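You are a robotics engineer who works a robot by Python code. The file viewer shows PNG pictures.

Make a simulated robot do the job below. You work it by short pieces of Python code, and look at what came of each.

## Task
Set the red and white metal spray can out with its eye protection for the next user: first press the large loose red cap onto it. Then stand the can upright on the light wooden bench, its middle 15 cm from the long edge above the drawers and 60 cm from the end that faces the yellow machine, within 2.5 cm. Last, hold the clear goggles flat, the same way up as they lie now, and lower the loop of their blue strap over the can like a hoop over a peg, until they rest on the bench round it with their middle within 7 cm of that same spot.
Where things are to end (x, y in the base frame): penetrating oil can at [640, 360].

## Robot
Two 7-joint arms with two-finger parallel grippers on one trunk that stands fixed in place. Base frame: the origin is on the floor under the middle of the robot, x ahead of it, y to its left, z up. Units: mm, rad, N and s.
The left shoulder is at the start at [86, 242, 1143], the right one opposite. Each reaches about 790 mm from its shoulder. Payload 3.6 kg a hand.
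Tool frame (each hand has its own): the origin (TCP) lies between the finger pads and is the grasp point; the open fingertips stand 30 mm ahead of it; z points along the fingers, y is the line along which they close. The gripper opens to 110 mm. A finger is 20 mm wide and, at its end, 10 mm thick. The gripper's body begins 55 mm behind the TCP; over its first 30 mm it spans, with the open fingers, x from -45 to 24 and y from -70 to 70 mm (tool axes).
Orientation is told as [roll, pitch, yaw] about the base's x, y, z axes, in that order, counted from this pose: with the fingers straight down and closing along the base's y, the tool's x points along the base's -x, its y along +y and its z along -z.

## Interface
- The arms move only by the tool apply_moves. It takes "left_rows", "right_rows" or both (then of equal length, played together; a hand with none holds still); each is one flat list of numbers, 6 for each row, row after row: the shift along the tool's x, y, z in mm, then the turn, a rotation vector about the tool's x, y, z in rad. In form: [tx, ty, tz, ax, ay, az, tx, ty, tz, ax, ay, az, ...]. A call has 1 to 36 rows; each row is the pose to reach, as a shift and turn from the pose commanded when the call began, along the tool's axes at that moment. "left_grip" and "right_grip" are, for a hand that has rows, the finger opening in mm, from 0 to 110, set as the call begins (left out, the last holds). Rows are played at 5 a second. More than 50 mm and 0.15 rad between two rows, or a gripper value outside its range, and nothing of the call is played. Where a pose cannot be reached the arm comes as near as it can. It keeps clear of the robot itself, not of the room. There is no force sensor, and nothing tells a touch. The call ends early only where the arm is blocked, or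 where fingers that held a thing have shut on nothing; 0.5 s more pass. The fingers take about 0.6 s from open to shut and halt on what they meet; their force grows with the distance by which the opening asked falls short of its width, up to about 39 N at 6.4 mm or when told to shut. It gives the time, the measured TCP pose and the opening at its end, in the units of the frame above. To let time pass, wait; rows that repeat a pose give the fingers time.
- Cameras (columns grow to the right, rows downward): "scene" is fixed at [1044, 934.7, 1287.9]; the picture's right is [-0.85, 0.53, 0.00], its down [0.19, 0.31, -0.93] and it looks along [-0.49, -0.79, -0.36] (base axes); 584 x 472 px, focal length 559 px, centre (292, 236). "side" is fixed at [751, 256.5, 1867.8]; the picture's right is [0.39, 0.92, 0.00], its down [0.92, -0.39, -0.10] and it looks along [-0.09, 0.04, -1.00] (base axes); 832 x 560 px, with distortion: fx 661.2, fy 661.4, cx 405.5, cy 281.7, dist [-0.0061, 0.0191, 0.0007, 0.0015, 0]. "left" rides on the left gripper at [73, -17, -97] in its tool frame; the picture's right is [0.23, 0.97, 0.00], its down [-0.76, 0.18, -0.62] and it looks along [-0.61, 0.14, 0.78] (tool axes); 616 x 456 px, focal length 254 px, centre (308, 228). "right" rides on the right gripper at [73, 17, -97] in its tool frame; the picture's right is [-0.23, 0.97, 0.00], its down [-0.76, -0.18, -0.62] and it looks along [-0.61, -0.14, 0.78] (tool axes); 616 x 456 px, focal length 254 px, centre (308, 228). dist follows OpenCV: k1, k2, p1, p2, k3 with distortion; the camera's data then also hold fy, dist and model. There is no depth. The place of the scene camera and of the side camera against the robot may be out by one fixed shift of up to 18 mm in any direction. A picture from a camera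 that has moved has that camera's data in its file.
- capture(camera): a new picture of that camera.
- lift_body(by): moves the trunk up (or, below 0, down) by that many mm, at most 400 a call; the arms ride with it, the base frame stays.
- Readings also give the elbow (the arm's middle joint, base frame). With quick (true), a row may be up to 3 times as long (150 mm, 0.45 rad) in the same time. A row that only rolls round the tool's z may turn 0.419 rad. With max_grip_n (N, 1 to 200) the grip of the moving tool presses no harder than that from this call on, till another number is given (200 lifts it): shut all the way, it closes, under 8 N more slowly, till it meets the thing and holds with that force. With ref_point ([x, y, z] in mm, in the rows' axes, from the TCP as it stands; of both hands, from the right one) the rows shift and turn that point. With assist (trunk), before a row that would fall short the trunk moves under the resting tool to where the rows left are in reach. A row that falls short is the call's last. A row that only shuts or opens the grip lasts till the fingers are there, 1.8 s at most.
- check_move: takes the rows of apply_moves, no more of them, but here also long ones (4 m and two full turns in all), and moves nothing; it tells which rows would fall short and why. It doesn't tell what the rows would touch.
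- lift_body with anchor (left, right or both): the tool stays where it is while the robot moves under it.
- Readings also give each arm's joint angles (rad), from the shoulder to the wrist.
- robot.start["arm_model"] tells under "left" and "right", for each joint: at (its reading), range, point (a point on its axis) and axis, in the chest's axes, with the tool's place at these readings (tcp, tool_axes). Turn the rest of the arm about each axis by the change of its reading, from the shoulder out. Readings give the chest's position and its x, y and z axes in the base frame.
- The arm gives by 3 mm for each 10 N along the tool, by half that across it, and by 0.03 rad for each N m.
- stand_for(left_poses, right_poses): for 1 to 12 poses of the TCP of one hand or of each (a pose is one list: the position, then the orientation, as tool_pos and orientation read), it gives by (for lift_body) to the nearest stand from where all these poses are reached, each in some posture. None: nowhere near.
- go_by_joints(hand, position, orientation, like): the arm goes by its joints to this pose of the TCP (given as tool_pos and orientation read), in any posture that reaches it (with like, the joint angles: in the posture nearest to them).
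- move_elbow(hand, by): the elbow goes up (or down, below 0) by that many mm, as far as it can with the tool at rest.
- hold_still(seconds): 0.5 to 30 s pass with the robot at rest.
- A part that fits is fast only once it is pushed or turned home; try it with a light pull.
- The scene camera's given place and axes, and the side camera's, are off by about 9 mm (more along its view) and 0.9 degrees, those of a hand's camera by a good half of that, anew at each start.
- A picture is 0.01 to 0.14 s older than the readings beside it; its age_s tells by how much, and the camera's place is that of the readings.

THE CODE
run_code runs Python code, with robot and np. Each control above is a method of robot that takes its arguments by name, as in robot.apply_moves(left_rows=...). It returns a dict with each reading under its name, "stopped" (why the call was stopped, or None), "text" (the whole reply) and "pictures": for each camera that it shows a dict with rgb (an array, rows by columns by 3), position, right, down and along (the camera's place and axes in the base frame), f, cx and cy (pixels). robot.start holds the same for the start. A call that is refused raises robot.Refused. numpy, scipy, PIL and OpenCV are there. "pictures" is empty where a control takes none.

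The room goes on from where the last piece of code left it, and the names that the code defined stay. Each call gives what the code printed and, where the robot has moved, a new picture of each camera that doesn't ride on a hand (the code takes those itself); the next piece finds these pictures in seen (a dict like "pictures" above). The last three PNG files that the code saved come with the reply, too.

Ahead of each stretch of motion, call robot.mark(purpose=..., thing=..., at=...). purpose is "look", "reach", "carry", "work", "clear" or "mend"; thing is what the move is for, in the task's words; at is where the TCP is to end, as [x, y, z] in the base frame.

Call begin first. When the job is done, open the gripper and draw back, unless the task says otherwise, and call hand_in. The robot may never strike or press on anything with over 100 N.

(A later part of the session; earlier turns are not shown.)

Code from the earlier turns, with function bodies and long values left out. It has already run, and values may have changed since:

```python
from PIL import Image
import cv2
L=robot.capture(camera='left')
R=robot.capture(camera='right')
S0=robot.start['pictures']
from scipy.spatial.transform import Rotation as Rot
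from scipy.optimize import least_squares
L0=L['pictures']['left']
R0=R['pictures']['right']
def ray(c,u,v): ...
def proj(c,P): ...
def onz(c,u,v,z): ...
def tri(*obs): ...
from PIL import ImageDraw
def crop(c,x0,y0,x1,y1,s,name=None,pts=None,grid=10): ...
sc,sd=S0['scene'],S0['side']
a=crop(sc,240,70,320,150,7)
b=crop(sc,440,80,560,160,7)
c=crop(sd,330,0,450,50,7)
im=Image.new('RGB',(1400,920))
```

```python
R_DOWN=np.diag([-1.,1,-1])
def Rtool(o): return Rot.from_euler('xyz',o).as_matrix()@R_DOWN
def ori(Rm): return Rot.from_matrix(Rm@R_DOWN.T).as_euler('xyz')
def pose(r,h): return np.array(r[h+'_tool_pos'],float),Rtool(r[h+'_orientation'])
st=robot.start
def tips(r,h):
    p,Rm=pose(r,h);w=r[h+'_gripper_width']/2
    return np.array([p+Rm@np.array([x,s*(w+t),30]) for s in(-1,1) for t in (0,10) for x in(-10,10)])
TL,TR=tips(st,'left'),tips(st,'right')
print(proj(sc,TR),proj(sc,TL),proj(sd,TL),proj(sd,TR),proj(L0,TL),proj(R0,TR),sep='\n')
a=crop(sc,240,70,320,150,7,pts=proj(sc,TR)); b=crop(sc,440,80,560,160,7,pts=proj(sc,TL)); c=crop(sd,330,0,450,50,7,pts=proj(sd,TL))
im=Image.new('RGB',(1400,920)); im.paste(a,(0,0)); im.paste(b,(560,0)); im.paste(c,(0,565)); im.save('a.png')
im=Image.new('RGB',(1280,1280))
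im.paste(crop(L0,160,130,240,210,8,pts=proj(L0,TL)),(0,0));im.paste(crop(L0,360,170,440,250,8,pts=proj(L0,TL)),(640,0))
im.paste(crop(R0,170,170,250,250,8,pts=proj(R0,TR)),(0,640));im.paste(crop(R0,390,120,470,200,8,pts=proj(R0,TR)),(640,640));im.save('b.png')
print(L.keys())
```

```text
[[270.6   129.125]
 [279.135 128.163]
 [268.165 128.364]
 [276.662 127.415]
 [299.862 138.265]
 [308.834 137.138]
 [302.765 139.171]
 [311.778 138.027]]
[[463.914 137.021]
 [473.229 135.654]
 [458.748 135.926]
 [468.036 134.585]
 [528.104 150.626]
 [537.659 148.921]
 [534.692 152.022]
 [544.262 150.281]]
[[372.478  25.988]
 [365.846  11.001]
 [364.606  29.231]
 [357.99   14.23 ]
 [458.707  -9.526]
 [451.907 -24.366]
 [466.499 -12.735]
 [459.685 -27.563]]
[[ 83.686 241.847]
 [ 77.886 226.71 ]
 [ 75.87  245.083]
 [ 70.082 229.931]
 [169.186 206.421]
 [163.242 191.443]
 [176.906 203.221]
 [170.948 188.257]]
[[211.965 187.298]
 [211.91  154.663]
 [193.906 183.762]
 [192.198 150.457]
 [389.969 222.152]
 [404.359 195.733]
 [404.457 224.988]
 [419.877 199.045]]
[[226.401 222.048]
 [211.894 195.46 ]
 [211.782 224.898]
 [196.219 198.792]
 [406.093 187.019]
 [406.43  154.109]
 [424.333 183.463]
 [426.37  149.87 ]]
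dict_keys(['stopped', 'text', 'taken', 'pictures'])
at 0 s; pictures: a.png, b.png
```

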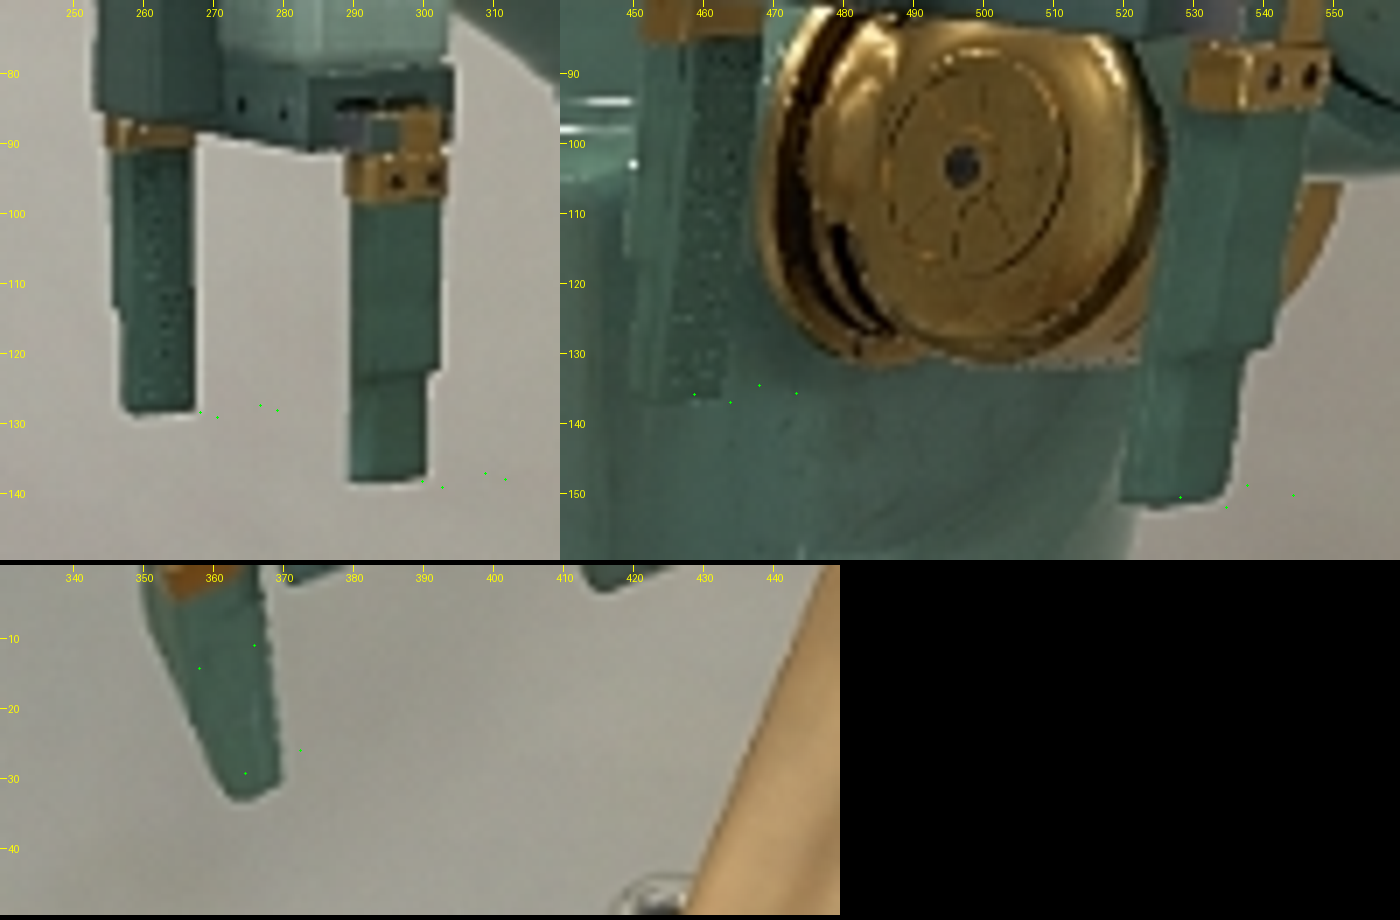

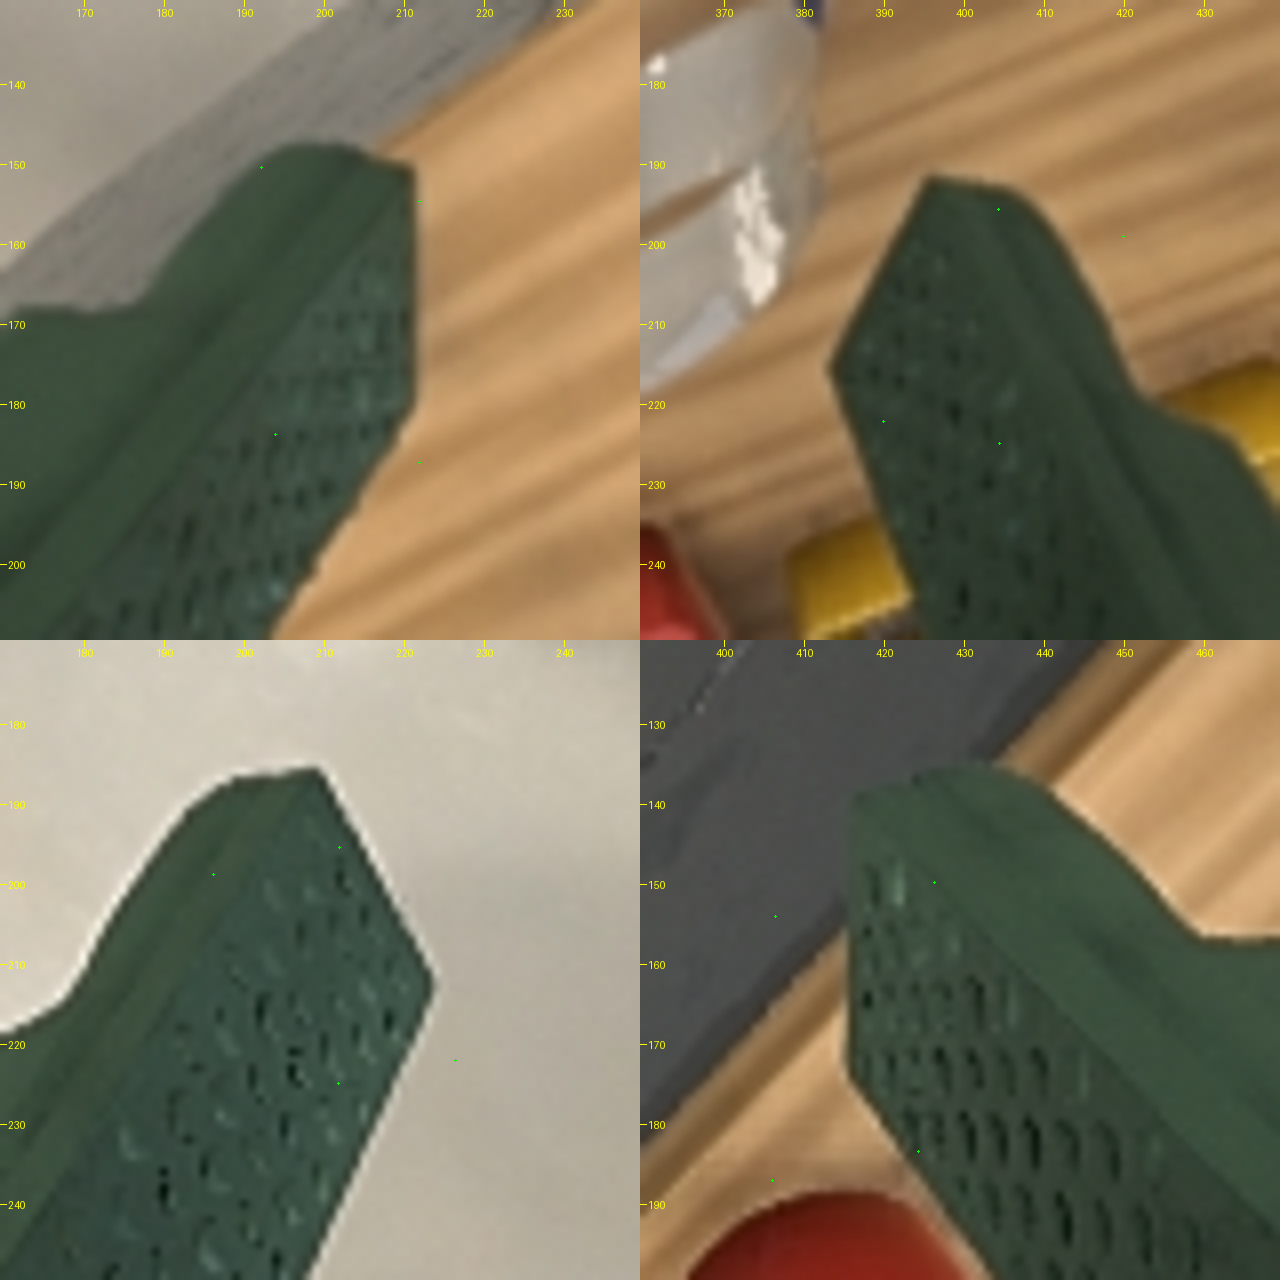

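```python
CAMS=['scene','side','left','right']
def corr(c,d):
    c=dict(c);M=np.array([c['right'],c['down'],c['along']],float).T
    U,_,Vt=np.linalg.svd(M);M=U@Vt
    c['position']=np.array(c['position'])+M@d[:3]
    M=M@Rot.from_rotvec(d[3:]).as_matrix()
    c['right'],c['down'],c['along']=M.T
    return c
for c,n in((sc,'scene'),(sd,'side'),(L0,'left'),(R0,'right')): c['name']=n
def tp(r,h,loc):
    p,Rm=pose(r,h);return p+Rm@np.array(loc,float)
KN=[(L0,tp(st,'left',[-10,-55,30]),211.5,180,1),(L0,tp(st,'left',[10,-55,30]),211.2,150.3,1),(L0,tp(st,'left',[-10,55,30]),383,215.7,1),(L0,tp(st,'left',[10,55,30]),395.5,191.3,1),
(R0,tp(st,'right',[-10,-55,30]),224,212.5,1),(R0,tp(st,'right',[10,-55,30]),209.3,185.3,1),(R0,tp(st,'right',[-10,55,30]),415.3,173.7,1),(R0,tp(st,'right',[10,55,30]),415.8,139,1),
(sc,tp(st,'right',[0,-60,30]),262,128.2,.7),(sc,tp(st,'right',[0,60,30]),294.8,137.8,.7),(sc,tp(st,'left',[0,-60,30]),456,136.2,1),(sc,tp(st,'left',[0,60,30]),527,150.8,1),
(sd,tp(st,'left',[-10,-55,30]),370,30.5,1)]
OB={'nozzle':[(sc,168,268.3,.5),(sd,402.5,386.3,.5)],
'cap':[(sc,200.8,304.5,1),(sd,332.0,355.3,.5),(R0,418.6,215.8,.7)],
'bc1':[(sc,247,429,1),(sd,517,322.7,1)],'bc2':[(sc,49.5,397.5,1),(sd,457,484,1)],
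'cy1':[(sc,80,334,1),(sd,424,468.5,1)],'cy2':[(sc,192.5,395,1),(sd,544.5,364,1)],'cy3':[(sc,120.5,386,1),(sd,523.5,419.5,1)],
'T':[(sd,490,7,.7),(L0,449.7,49.7,.7)],'bottle':[(sd,740.8,59.5,.7),(L0,517.3,278.7,.7)],
'logo':[(sd,601.3,15,1),(L0,505.5,134,1)],'cup':[(sd,644.5,55.5,.7),(L0,486,201.5,1)],
'rc1':[(sd,558.5,295,1.5),(sc,289,440.5,1.5)],'rc2':[(sd,596,203.5,1.5),(sc,433,464,2),(L0,364,247,2)],
'yc':[(sd,650.5,113.5,1.5),(L0,446,223.5,1.5)],'yc2':[(sd,619,197,1.5),(L0,381,247.5,1.5)],
'se1':[(sd,526.7,111,1.2),(L0,381.5,172.5,1.2),(sc,511,394.5,1.5)],
}
from scipy.ndimage import map_coordinates
def edgepts(c,p0,p1,n=10,w=4,f=lambda a:a[...,0]-a[...,2]):
    g=f(c['rgb'].astype(float));p0=np.array(p0,float);p1=np.array(p1,float)
    t=(p1-p0)/np.linalg.norm(p1-p0);nn=np.array([-t[1],t[0]]);out=[]
    s=np.arange(-w,w+.01,.25)
    for a in np.linspace(0,1,n):
        q=p0+a*(p1-p0)
        pr=np.mean([map_coordinates(g,[(q[1]+k*t[1]+s*nn[1]),(q[0]+k*t[0]+s*nn[0])],order=1,mode='nearest') for k in range(-3,4)],0)
        gr=np.abs(np.gradient(pr));gr=np.maximum(gr-.5*gr.max(),0)
        out.append(q+nn*(gr@s)/gr.sum())
    return np.array(out)
LN={'front':[(sd,edgepts(sd,(444,8),(222,555))),(sc,edgepts(sc,(20,293),(575,356.5),n=12)[[0,1,2,5,6,10,11]]),(L0,edgepts(L0,(215,142.5),(410,4),n=6))],
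'back':[(sd,edgepts(sd,(797,55),(620,550))),(L0,edgepts(L0,(464,262.5),(476,259),n=2))],
'end':[(L0,edgepts(L0,(582,8),(574.5,200),n=5)),(sd,edgepts(sd,(741,2),(752,6),n=2,w=2))]}
for k,v in LN.items():
    for c,p in v: print(k,c['name'],p.round(1).tolist())
crop(R0,310,0,580,270,4,'a.png',grid=20)
```

```text
front side [[443.8, 7.9], [419.0, 68.6], [394.0, 129.3], [369.0, 189.9], [344.3, 250.7], [319.5, 311.4], [294.8, 372.2], [270.0, 432.9], [245.3, 493.7], [220.6, 554.4]]
front scene [[20.1, 292.0], [70.6, 297.9], [121.0, 303.9], [272.3, 321.5], [322.8, 327.4], [524.5, 350.7], [575.0, 356.7]]
front left [[214.6, 141.9], [253.6, 114.2], [292.6, 86.6], [331.7, 59.0], [370.8, 31.4], [409.9, 3.8]]
back side [[795.9, 54.6], [777.5, 110.1], [757.8, 165.1], [738.2, 220.1], [718.4, 275.0], [698.8, 330.1], [679.3, 385.1], [659.7, 440.1], [640.2, 495.2], [620.8, 550.3]]
back left [[464.1, 262.8], [476.1, 259.3]]
end left [[582.6, 8.0], [580.5, 56.0], [578.4, 104.0], [576.3, 152.0], [574.2, 200.0]]
end side [[741.1, 1.8], [752.1, 5.7]]
at 0 s; pictures: a.png
```

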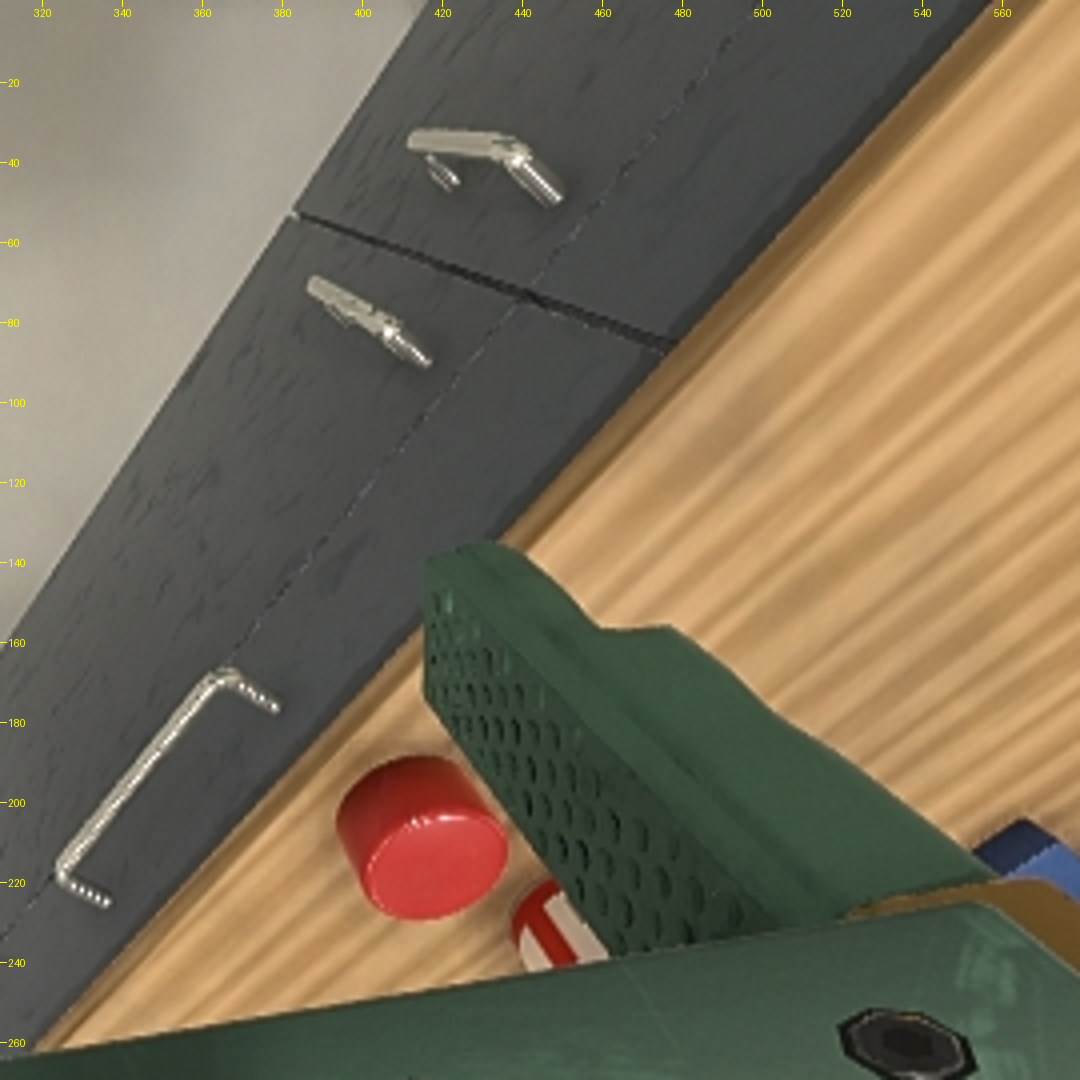

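```python
lum=lambda a:a.sum(-1)
LN['front'].append((R0,np.vstack([edgepts(R0,(446,132),(566,5),n=5,w=2.5,f=lum),edgepts(R0,(330,255),(410,171),n=3,w=2,f=lum)])))
print(LN['front'][-1][1])
OB['bc1'].append((R0,574,211.5,1.2))
def BA(verbose=True,extra=None,x_extra=()):
    names=list(OB)
    P0=np.array([tri(*[(c,u,v) for c,u,v,s in OB[n]])[0] for n in names])
    ne=len(x_extra)
    x0=np.r_[np.zeros(24),[800,np.pi/4,560,1050,800],x_extra,P0.ravel()]
    pr=np.array([[10,10,13,.012,.012,.012]]*2+[[3.5,3.5,5,.007,.007,.007]]*2).ravel()
    def res(x,det=False):
        D={n:x[6*i:6*i+6] for i,n in enumerate(CAMS)};cache={}
        def C(c):
            if id(c) not in cache: cache[id(c)]=corr(c,D[c['name']])
            return cache[id(c)]
        zb,th,d1,d2,d3=x[24:29];P=x[29+ne:].reshape(-1,3);r={'prior':x[:24]/pr}
        r['known']=np.concatenate([(proj(C(c),p)[0]-[u,v])/s for c,p,u,v,s in KN])
        for n,p in zip(names,P): r[n]=np.concatenate([(proj(C(c),p)[0]-[u,v])/s for c,u,v,s in OB[n]])
        n1=np.array([np.cos(th),np.sin(th),0]);n2=np.array([-np.sin(th),np.cos(th),0])
        for k,(nn,tt,dd) in {'front':(n1,n2,d1),'back':(n1,n2,d2),'end':(n2,n1,d3)}.items():
            q=[]
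            for c,pts in LN[k]:
                cc=C(c);m=np.cross(tt,nn*dd+[0,0,zb]-cc['position']);m/=np.linalg.norm(m)
                for u,v in pts[[0,len(pts)//2,-1]]: q.append(ray(cc,u,v)[1]@m*cc['f']/.6)
            r[k]=np.array(q)
        if extra: r['extra']=extra(C,x[29:29+ne],zb)
        return r if det else np.concatenate(list(r.values()))
    s=least_squares(res,x0,x_scale='jac',loss='soft_l1',f_scale=2)
    x=s.x;sdv=np.sqrt(np.diag(np.linalg.pinv(s.jac.T@s.jac)))
    D={n:x[6*i:6*i+6] for i,n in enumerate(CAMS)};P=dict(zip(names,x[29+ne:].reshape(-1,3)))
    if verbose:
        for n in CAMS: print(n,D[n][:3],np.degrees(D[n][3:]))
        print('bench',x[24:29],sdv[24:29]); print('extra',x[29:29+ne],sdv[29:29+ne])
        r=res(x,True)
        for i,n in enumerate(names): print(n,P[n].round(1),sdv[29+ne+3*i:32+ne+3*i].round(1),r[n].round(1))
        for k in('known','front','back','end'): print(k,r[k].round(1))
        if extra: print('extra rms',np.sqrt(np.mean(r['extra']**2)))
    return D,P,x[24:29],x[29:29+ne]
D,P,B,_=BA()
n1=np.array([np.cos(B[1]),np.sin(B[1])]);n2=np.array([-n1[1],n1[0]])
print('target by words',n1*(B[2]+150)+n2*(B[4]-600))
```

```text
[[446.362 132.342]
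 [476.401 100.629]
 [506.4    68.878]
 [535.889  36.645]
 [565.768   4.78 ]
 [330.47  255.448]
 [370.081 213.077]
 [409.793 170.803]]
scene [-0.998  1.007 11.545] [ 0.141  1.228 -0.111]
side [ 4.336 -4.118  1.752] [ 0.081 -0.248  0.294]
left [ 2.849  3.648 -6.231] [-0.235  0.02  -0.348]
right [-1.202  5.134  8.298] [ 0.    -0.116  0.005]
bench [ 797.347    0.786  559.516 1137.83   401.472] [1.649 0.003 1.164 3.27  3.668]
extra [] []
nozzle [794.5 233.2 960.2] [1.7 1.7 1.9] [ 0.3 -0.   0.   0.3]
cap [713.5 148.5 842. ] [1.6 1.6 2.1] [-0.2  0.4 -0.1 -0.3 -0.   0.5]
bc1 [782.4 434.3 820.8] [2.2 2.  2.5] [-0.3 -0.3  0.3  0.2  0.1 -1.1]
bc2 [971.7 246.6 822.5] [2.5 2.6 2.9] [0.4 0.  0.1 0.5]
cy1 [918.5 212.7 883.7] [2.3 2.5 2.7] [-0.3 -0.  -0.  -0.3]
cy2 [849.1 433.8 896.3] [2.4 2.  2.6] [-0.4  0.  -0.  -0.6]
cy3 [910.4 372.9 894.4] [2.4 2.2 2.6] [-0. -0. -0. -0.]
T [289.1 607.4 823. ] [1.6 2.5 4.4] [-0.1  0.1  0.1  0. ]
bottle [564.8 851.4 965.7] [2.1 2.9 2.4] [-0.3  0.6  0.7  0.1]
logo [372.9 772.7 816.8] [2.1 3.8 4.8] [-0.  0.  0.  0.]
cup [478.6 781.2 868.9] [2.  3.1 3.6] [ 0.1 -0.1 -0.1 -0. ]
rc1 [767.3 505.7 848.4] [2.6 2.3 3.2] [ 0.  -0.1 -0.   0. ]
rc2 [659.4 618.3 849.6] [2.6 2.1 3.2] [-0.4 -0.3 -0.   0.3 -0.   0.9]
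yc [560.8 766.  835.9] [2.8 4.3 6. ] [ 0.1 -0.2 -0.3 -0. ]
yc2 [663.6 664.6 829. ] [2.9 3.6 6.1] [ 0.2 -0.1 -0.3 -0.1]
se1 [480.5 582.3 844.3] [1.9 1.8 2.5] [-0.3  0.2 -0.1  0.3  0.5  0. ]
known [-0.2  1.2  0.2 -0.7 -0.5  0.5  0.4 -0.8  0.6  0.6 -0.2 -1.1 -0.5  1.2
  0.2 -0.4  0.3 -0.4 -0.1  0.3  0.2 -0.1 -0.4  0.2  0.3 -0.3]
front [-0.2  0.1  0.   0.1 -0.1 -0.2 -0.   0.2  0.2 -0.4  0.4 -0.1]
back [ 0.5 -0.5  0.4  0.2 -0.5 -0.5]
end [-0.1  0.1  0.4 -0.1 -0.1 -0.1]
target by words [642.029 361.421]
at 0 s; pictures: none, as the robot has not moved
```

```python
def C(c): return corr(c,D[c['name']])
def circ(x,y,z,r,n=40):
    a=np.linspace(0,2*np.pi,n,endpoint=False);return np.c_[x+r*np.cos(a),y+r*np.sin(a),np.full(n,z)]
zb=B[0]
pts=np.vstack([circ(794.5,233.2,zb,32),circ(794.5,233.2,922,32),circ(794.5,233.2,960,8),circ(713.5,148.5,zb,32.5),circ(713.5,148.5,841,32)])
crop(sc,130,255,240,390,8,'a.png',pts=proj(C(sc),pts))
crop(sd,300,320,440,420,8,'b.png',pts=proj(C(sd),pts))
crop(R0,370,160,480,260,8,'c.png',pts=proj(C(R0),pts))
for pit in (0,-.3,-.5,-.8):
  for h in('left','right'):
    yaw=0 if h=='left' else .55
    ps=[[713,148,832,0,pit,yaw],[794,233,1010,0,pit,yaw],[794,233,940,0,pit,yaw],[640,360,950,0,pit,yaw]]
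    print(pit,h,robot.stand_for(**{h+'_poses':ps})['text'])
```

```text
0 left by: None
0 right by: None
-0.3 left by: None
-0.3 right by: None
-0.5 left by: None
-0.5 right by: None
-0.8 left by: -200.0
-0.8 right by: None
at 0 s; pictures: scene, side, a.png, b.png, c.png
```

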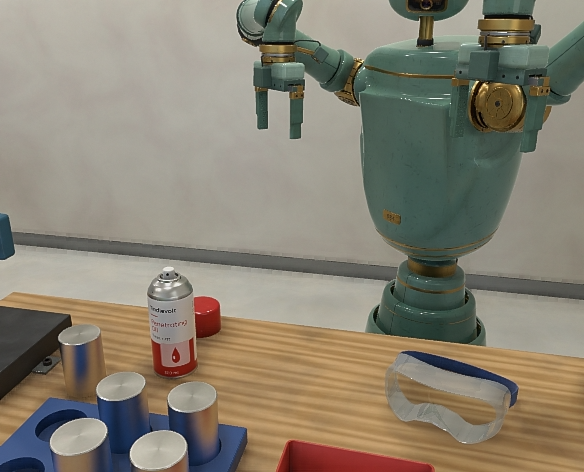

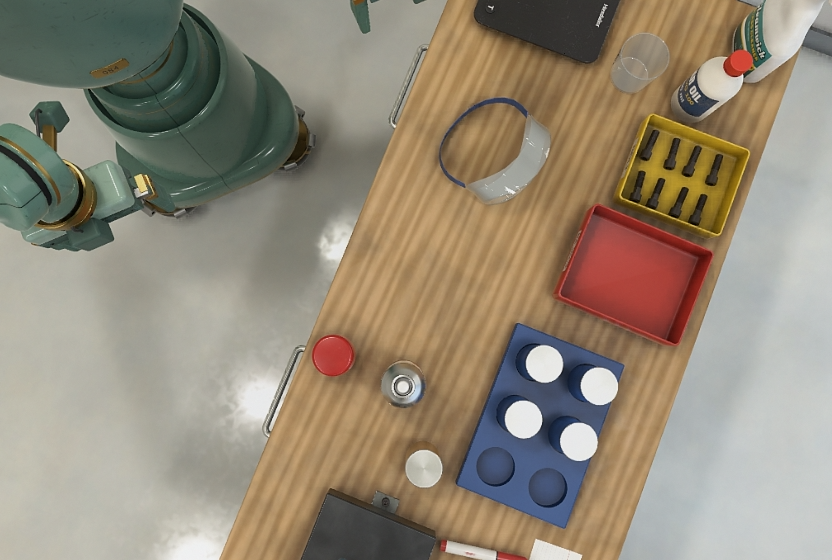

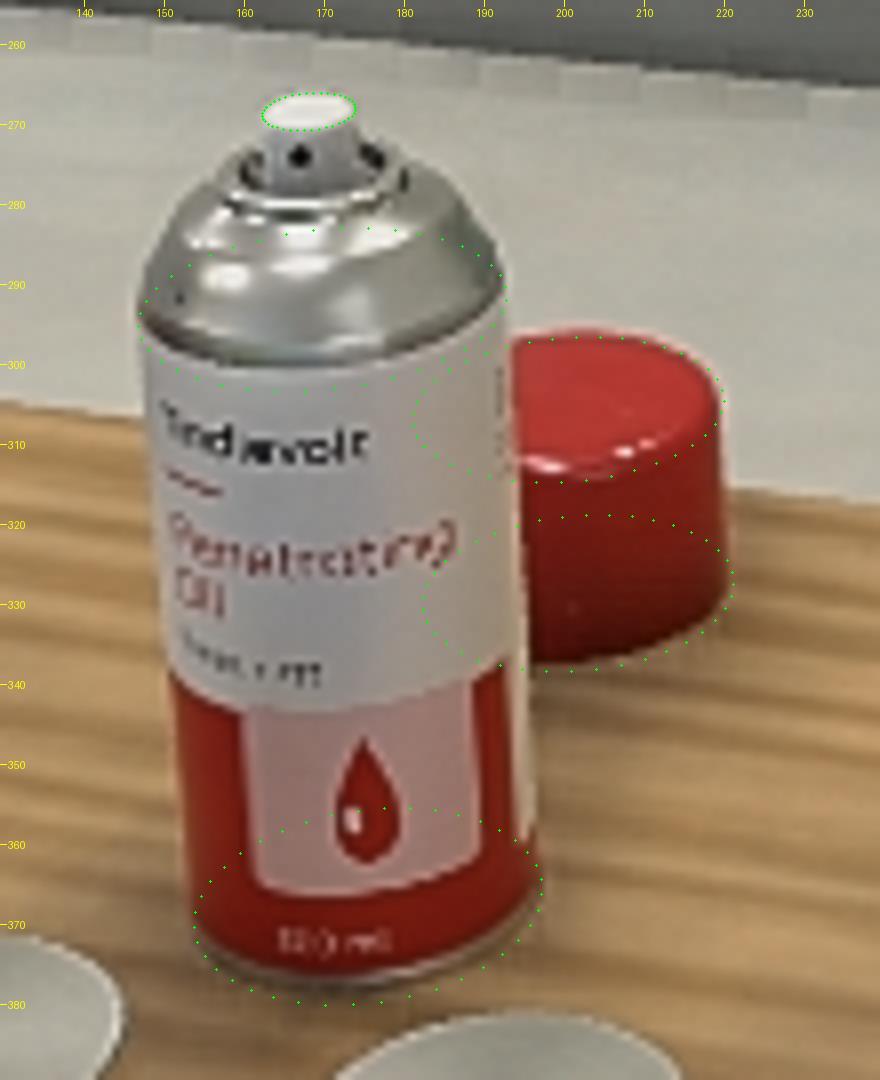

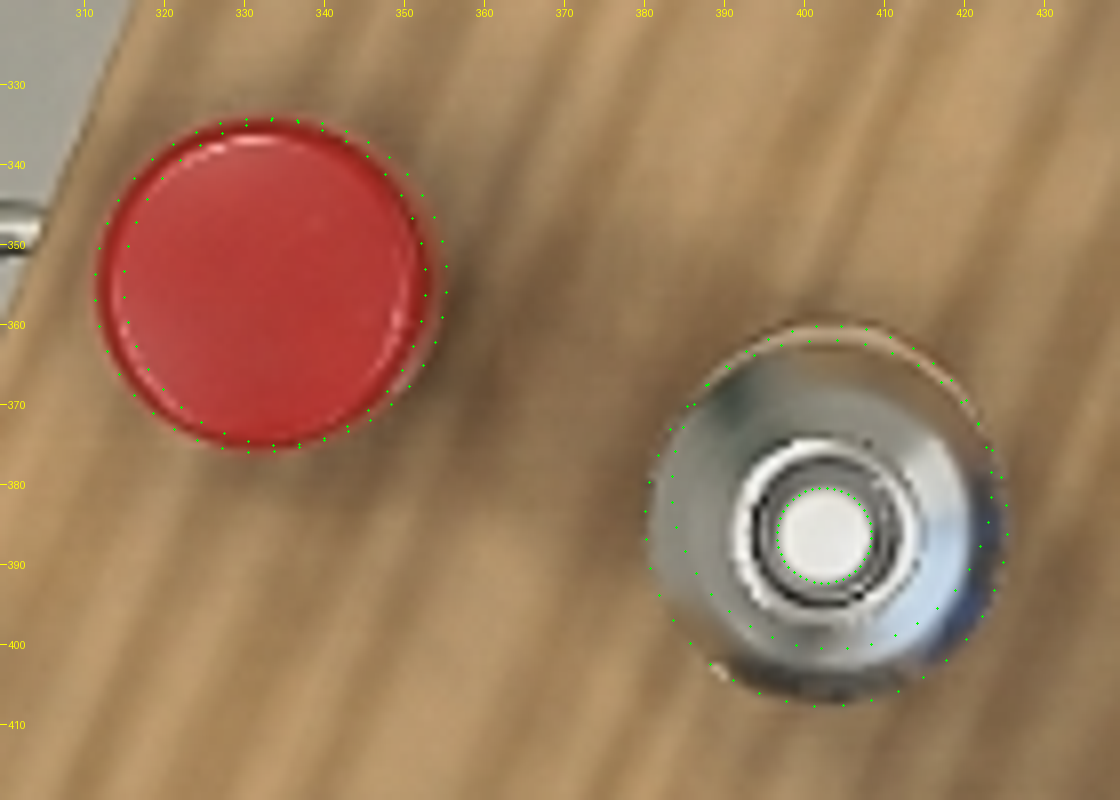

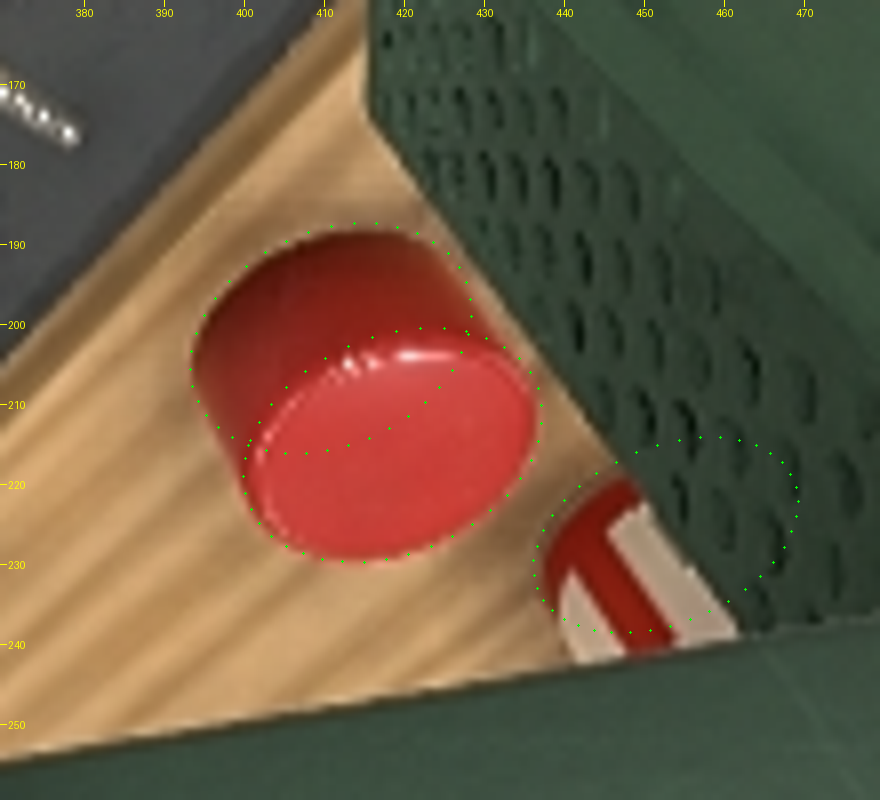

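```python
for pit in (-.55,-.6,-.65,-.7,-.75,-.8,-.9,-1.0,-1.1,-1.2):
    ps=[[713,148,826,0,pit,-.15],[794,233,995,0,pit,0],[794,233,940,0,pit,0],[640,360,950,0,pit,0.2]]
    print(pit,[robot.stand_for(left_poses=[p])['by'] for p in ps],robot.stand_for(left_poses=ps)['by'])
cs=C(sd)
for n,(u,v,z) in {'strap back':(452,127,812),'end1':(526.5,114,835),'end2':(464.5,185,835),'inner mid':(513,161,805),'inner top':(513,162,870),'outer mid':(535,175,870),'c1':(549,133,835),'c2':(485,203,835)}.items(): print(n,onz(cs,u,v,z))
```

```text
-0.55 [-200.0, -200.0, -200.0, 0.0] -200.0
-0.6 [-200.0, -200.0, -200.0, 0.0] -200.0
-0.65 [-100.0, -200.0, -200.0, 0.0] -200.0
-0.7 [-100.0, -200.0, -200.0, 0.0] -200.0
-0.75 [-100.0, -200.0, -200.0, 0.0] -200.0
-0.8 [-100.0, -200.0, -200.0, 0.0] -200.0
-0.9 [-100.0, -200.0, -200.0, 0.0] -200.0
-1.0 [-100.0, -200.0, -200.0, 0.0] -200.0
-1.1 [-100.0, -200.0, -200.0, 0.0] -200.0
-1.2 [-100.0, -200.0, -200.0, 0.0] -200.0
strap back [447.774 469.872 812.   ]
end1 [482.375 583.66  835.   ]
end2 [549.122 445.29  835.   ]
inner mid [538.257 539.836 805.   ]
inner top [552.586 522.183 870.   ]
outer mid [584.682 544.732 870.   ]
c1 [525.301 603.669 835.   ]
c2 [588.659 463.284 835.   ]
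at 0 s; pictures: scene, side
```

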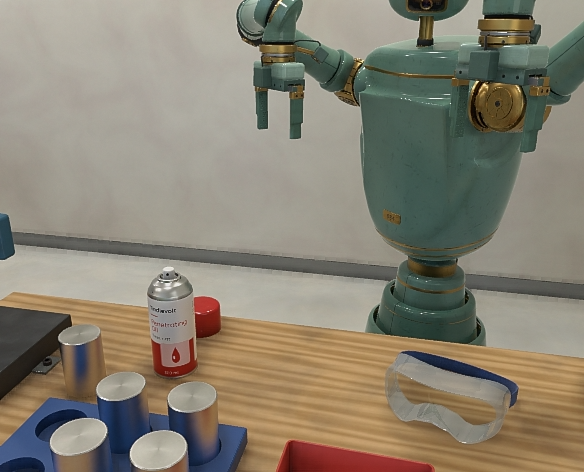

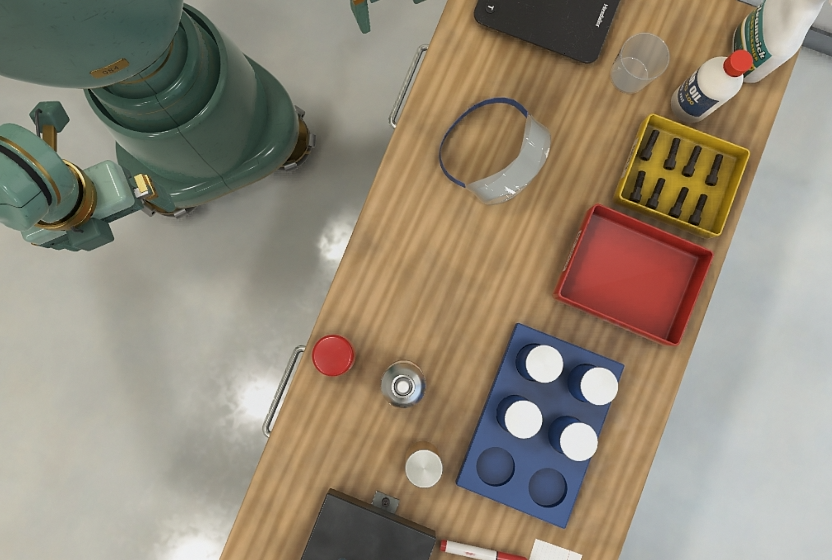

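```python
robot.mark(purpose='reach',thing='large loose red cap',at=[707,149,832])
r=robot.lift_body(by=-210)
print(r['text'])
def cap(n):
    c=robot.capture(camera=n)['pictures'][n];c['name']=n;return c
L1=cap('left');R1=cap('right');r1=r
Image.fromarray(L1['rgb']).resize((1232,912),Image.BICUBIC).save('l.png');Image.fromarray(R1['rgb']).save('r.png')
```

```text
clock: 3.1
left_tool_pos: [444.6, 424.0, 893.1]
left_orientation: [0.002, 0.186, 0.003]
left_gripper_width: 110.1
left_joint angles: [0.504, 2.215, 0.012, 1.962, 2.866, -1.902, 0.93]
left_elbow: [200.7, 489.2, 1116.0]
right_tool_pos: [474.9, 4.9, 905.6]
right_orientation: [0.001, -0.001, 0.003]
right_gripper_width: 110.1
right_joint angles: [2.557, 0.227, -1.573, 1.799, -1.667, 1.911, -2.187]
right_elbow: [447.8, -285.4, 1082.2]
trunk travel left (down, up): [-50.0, 713.0]
chest position: [161.2, -0.5, 936.1]
chest axes: [[0.8939, 0.0, -0.4483], [0.0, 1.0, -0.0001], [0.4483, 0.0001, 0.8939]]
the left hand was carried 62.0 mm aside
at 3 s; pictures: scene, side, l.png, r.png
```

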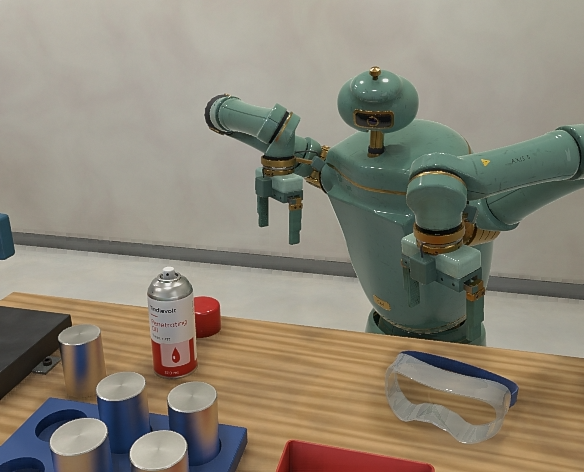

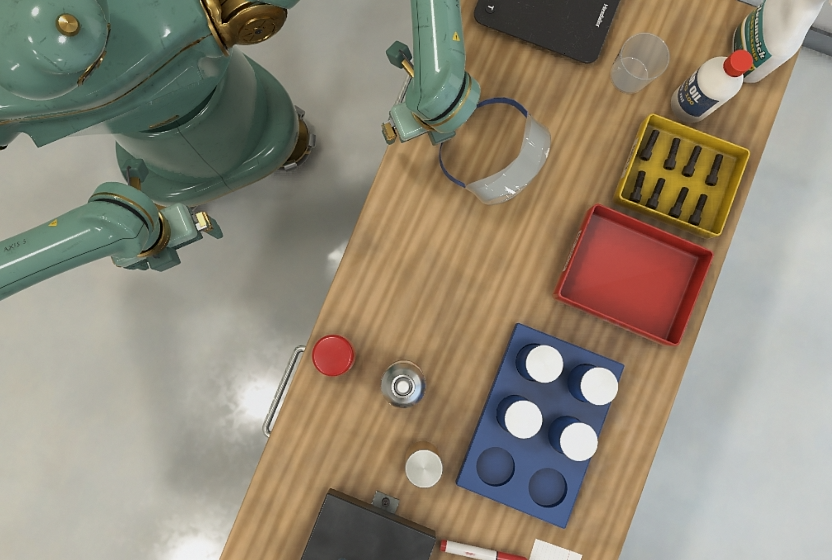

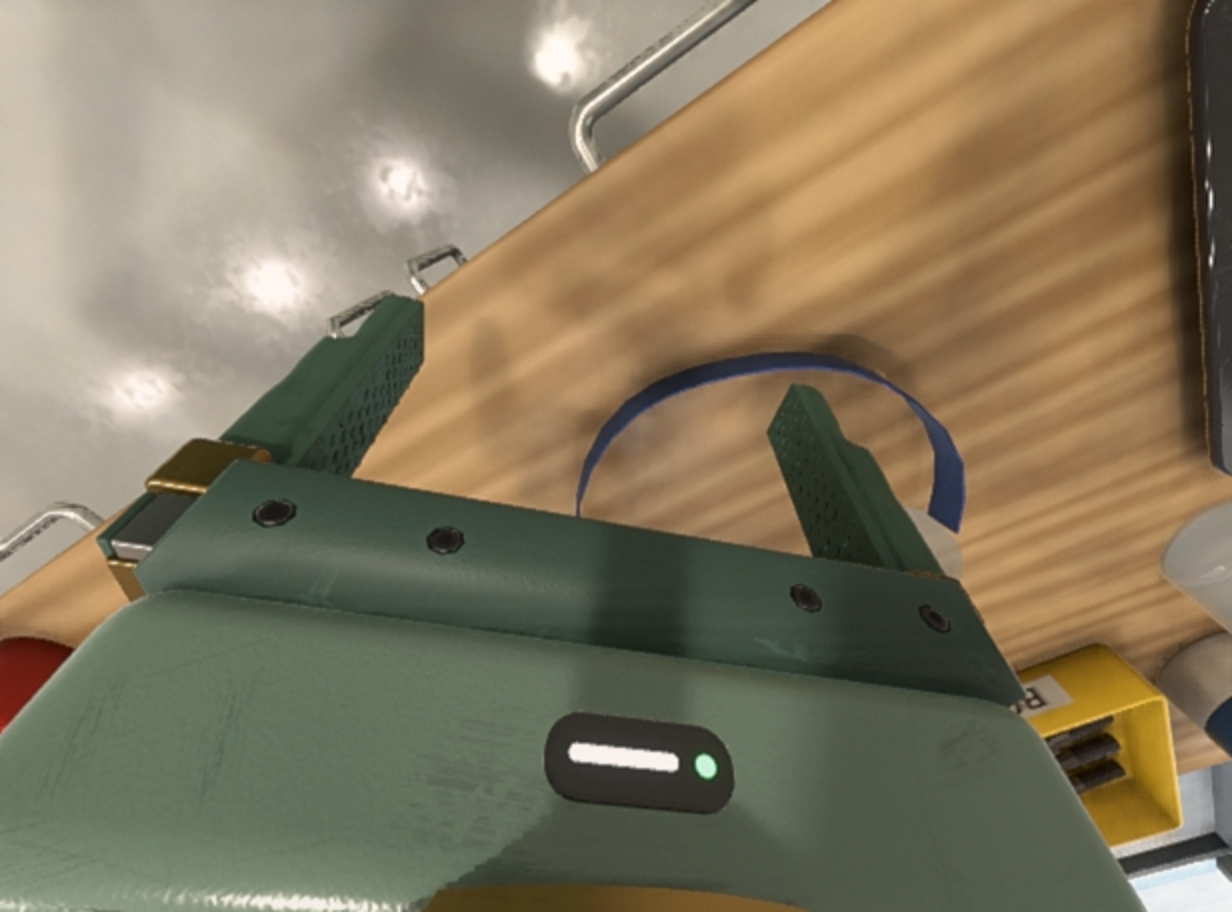

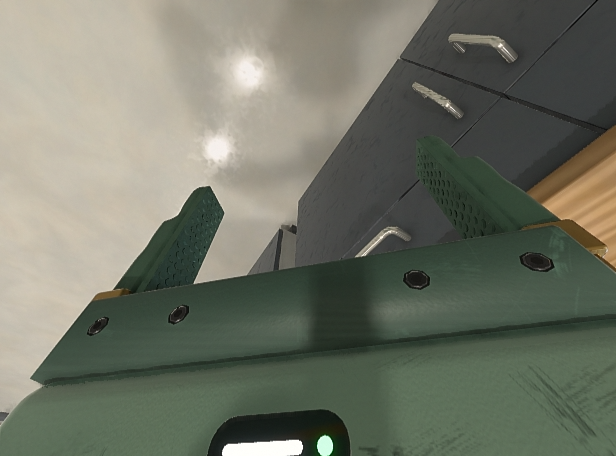

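```python
sc1,sd1=dict(seen['scene'],name='scene'),dict(seen['side'],name='side')
print('goggle diff',np.abs(sc1['rgb'][345:450,380:525].astype(float)-sc['rgb'][345:450,380:525]).mean())
from scipy.special import comb
from scipy.spatial.transform import Slerp
CMD={'left':pose(r,'left')}
def rows_of(poses,h='left'):
    p0,R0_=CMD[h];out=[]
    for p,Rm in poses: out+=list(R0_.T@(np.array(p)-p0))+list(Rot.from_matrix(R0_.T@Rm).as_rotvec())
    return [float(x) for x in out]
def path(ctrl,R1_=None,step=35,astep=.11,h='left',start=None,nmin=3,rspan=(0,1)):
    p0,R0_=start or CMD[h]
    if R1_ is None: R1_=R0_
    Pn=np.array([p0]+[np.array(c,float) for c in ctrl]);k=len(Pn)-1;t=np.linspace(0,1,400)
    cv=sum(comb(k,i)*((1-t)**(k-i)*t**i)[:,None]*Pn[i] for i in range(k+1))
    s=np.r_[0,np.cumsum(np.linalg.norm(np.diff(cv,axis=0),axis=1))]
    sl=Slerp([0,1],Rot.from_matrix([R0_,R1_]))
    for n in range(nmin,80):
        u=np.arange(0,n+1)/n;e=.25*u+.75*(3*u*u-2*u**3)
        ps=np.stack([np.interp(e*s[-1],s,cv[:,j]) for j in range(3)],1)
        rs=sl(np.clip((e-rspan[0])/(rspan[1]-rspan[0]),0,1))
        if np.linalg.norm(np.diff(ps,axis=0),axis=1).max()<=step and (rs[:-1].inv()*rs[1:]).magnitude().max()<=astep: break
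    return list(zip(ps[1:],rs.as_matrix()[1:]))
def go(poses,grip=None,**kw):
    global r
    a=dict(left_rows=rows_of(poses),**kw)
    if grip is not None: a['left_grip']=grip
    r=robot.apply_moves(**a);CMD['left']=poses[-1]
    if r['stopped']: print('STOPPED',r['stopped']);print(r['text']);CMD['left']=pose(r,'left')
    print('t',r['clock'],'pos',r['left_tool_pos'],'ori',r['left_orientation'],'w',r['left_gripper_width'],'cmd',poses[-1][0].round(1),ori(poses[-1][1]),'q',r['left_joint angles'])
    return r
def chk(poses): print(robot.check_move(left_rows=rows_of(poses))['text'])
Rc=Rtool([0,-.72,-.1])
pa=path([[470,330,950],[600,175,935],[662,154,883]],Rc)
print(len(pa));chk(pa)
chk(pa+[(np.array(p,float),Rc) for p in([707,149,832],[707,149,1003],[788,234,1003],[788,234,950])])
TL,TR=tips(r1,'left'),tips(r1,'right')
a=crop(sc1,240,140,320,260,7,pts=proj(C(sc1),TR)); b=crop(sc1,390,210,500,340,7,pts=proj(C(sc1),TL))
im=Image.new('RGB',(1330,910)); im.paste(a,(0,0)); im.paste(b,(560,0)); im.save('a.png')
a=crop(sd1,110,160,240,280,6,pts=proj(C(sd1),TR)); b=crop(sd1,370,30,490,150,6,pts=proj(C(sd1),TL))
im=Image.new('RGB',(1500,720)); im.paste(a,(0,0)); im.paste(b,(780,0)); im.save('b.png')
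e=edgepts(L1,(215,146),(412,3),n=5);print(e,[onz(C(L1),u,v,799)[:2]@n1 for u,v in e])
```

```text
goggle diff 7.41896004378763
15
every row is in reach
left hand would fall short: row 17, 18 (row 17: joint 2 at its end (1 is at the shoulder); short by 8.0 mm and 0.0 rad; another posture of the arm reaches the last pose; with assist the robot looks for a place from which the rows are in reach)
[[213.832 144.39 ]
 [263.359 109.023]
 [312.703  73.402]
 [362.352  38.201]
 [411.85    2.794]] [np.float64(561.8184837434013), np.float64(561.8921133496923), np.float64(561.7585272169038), np.float64(561.9541526696981), np.float64(561.9830688852435)]
at 3 s; pictures: scene, side, a.png, b.png
```

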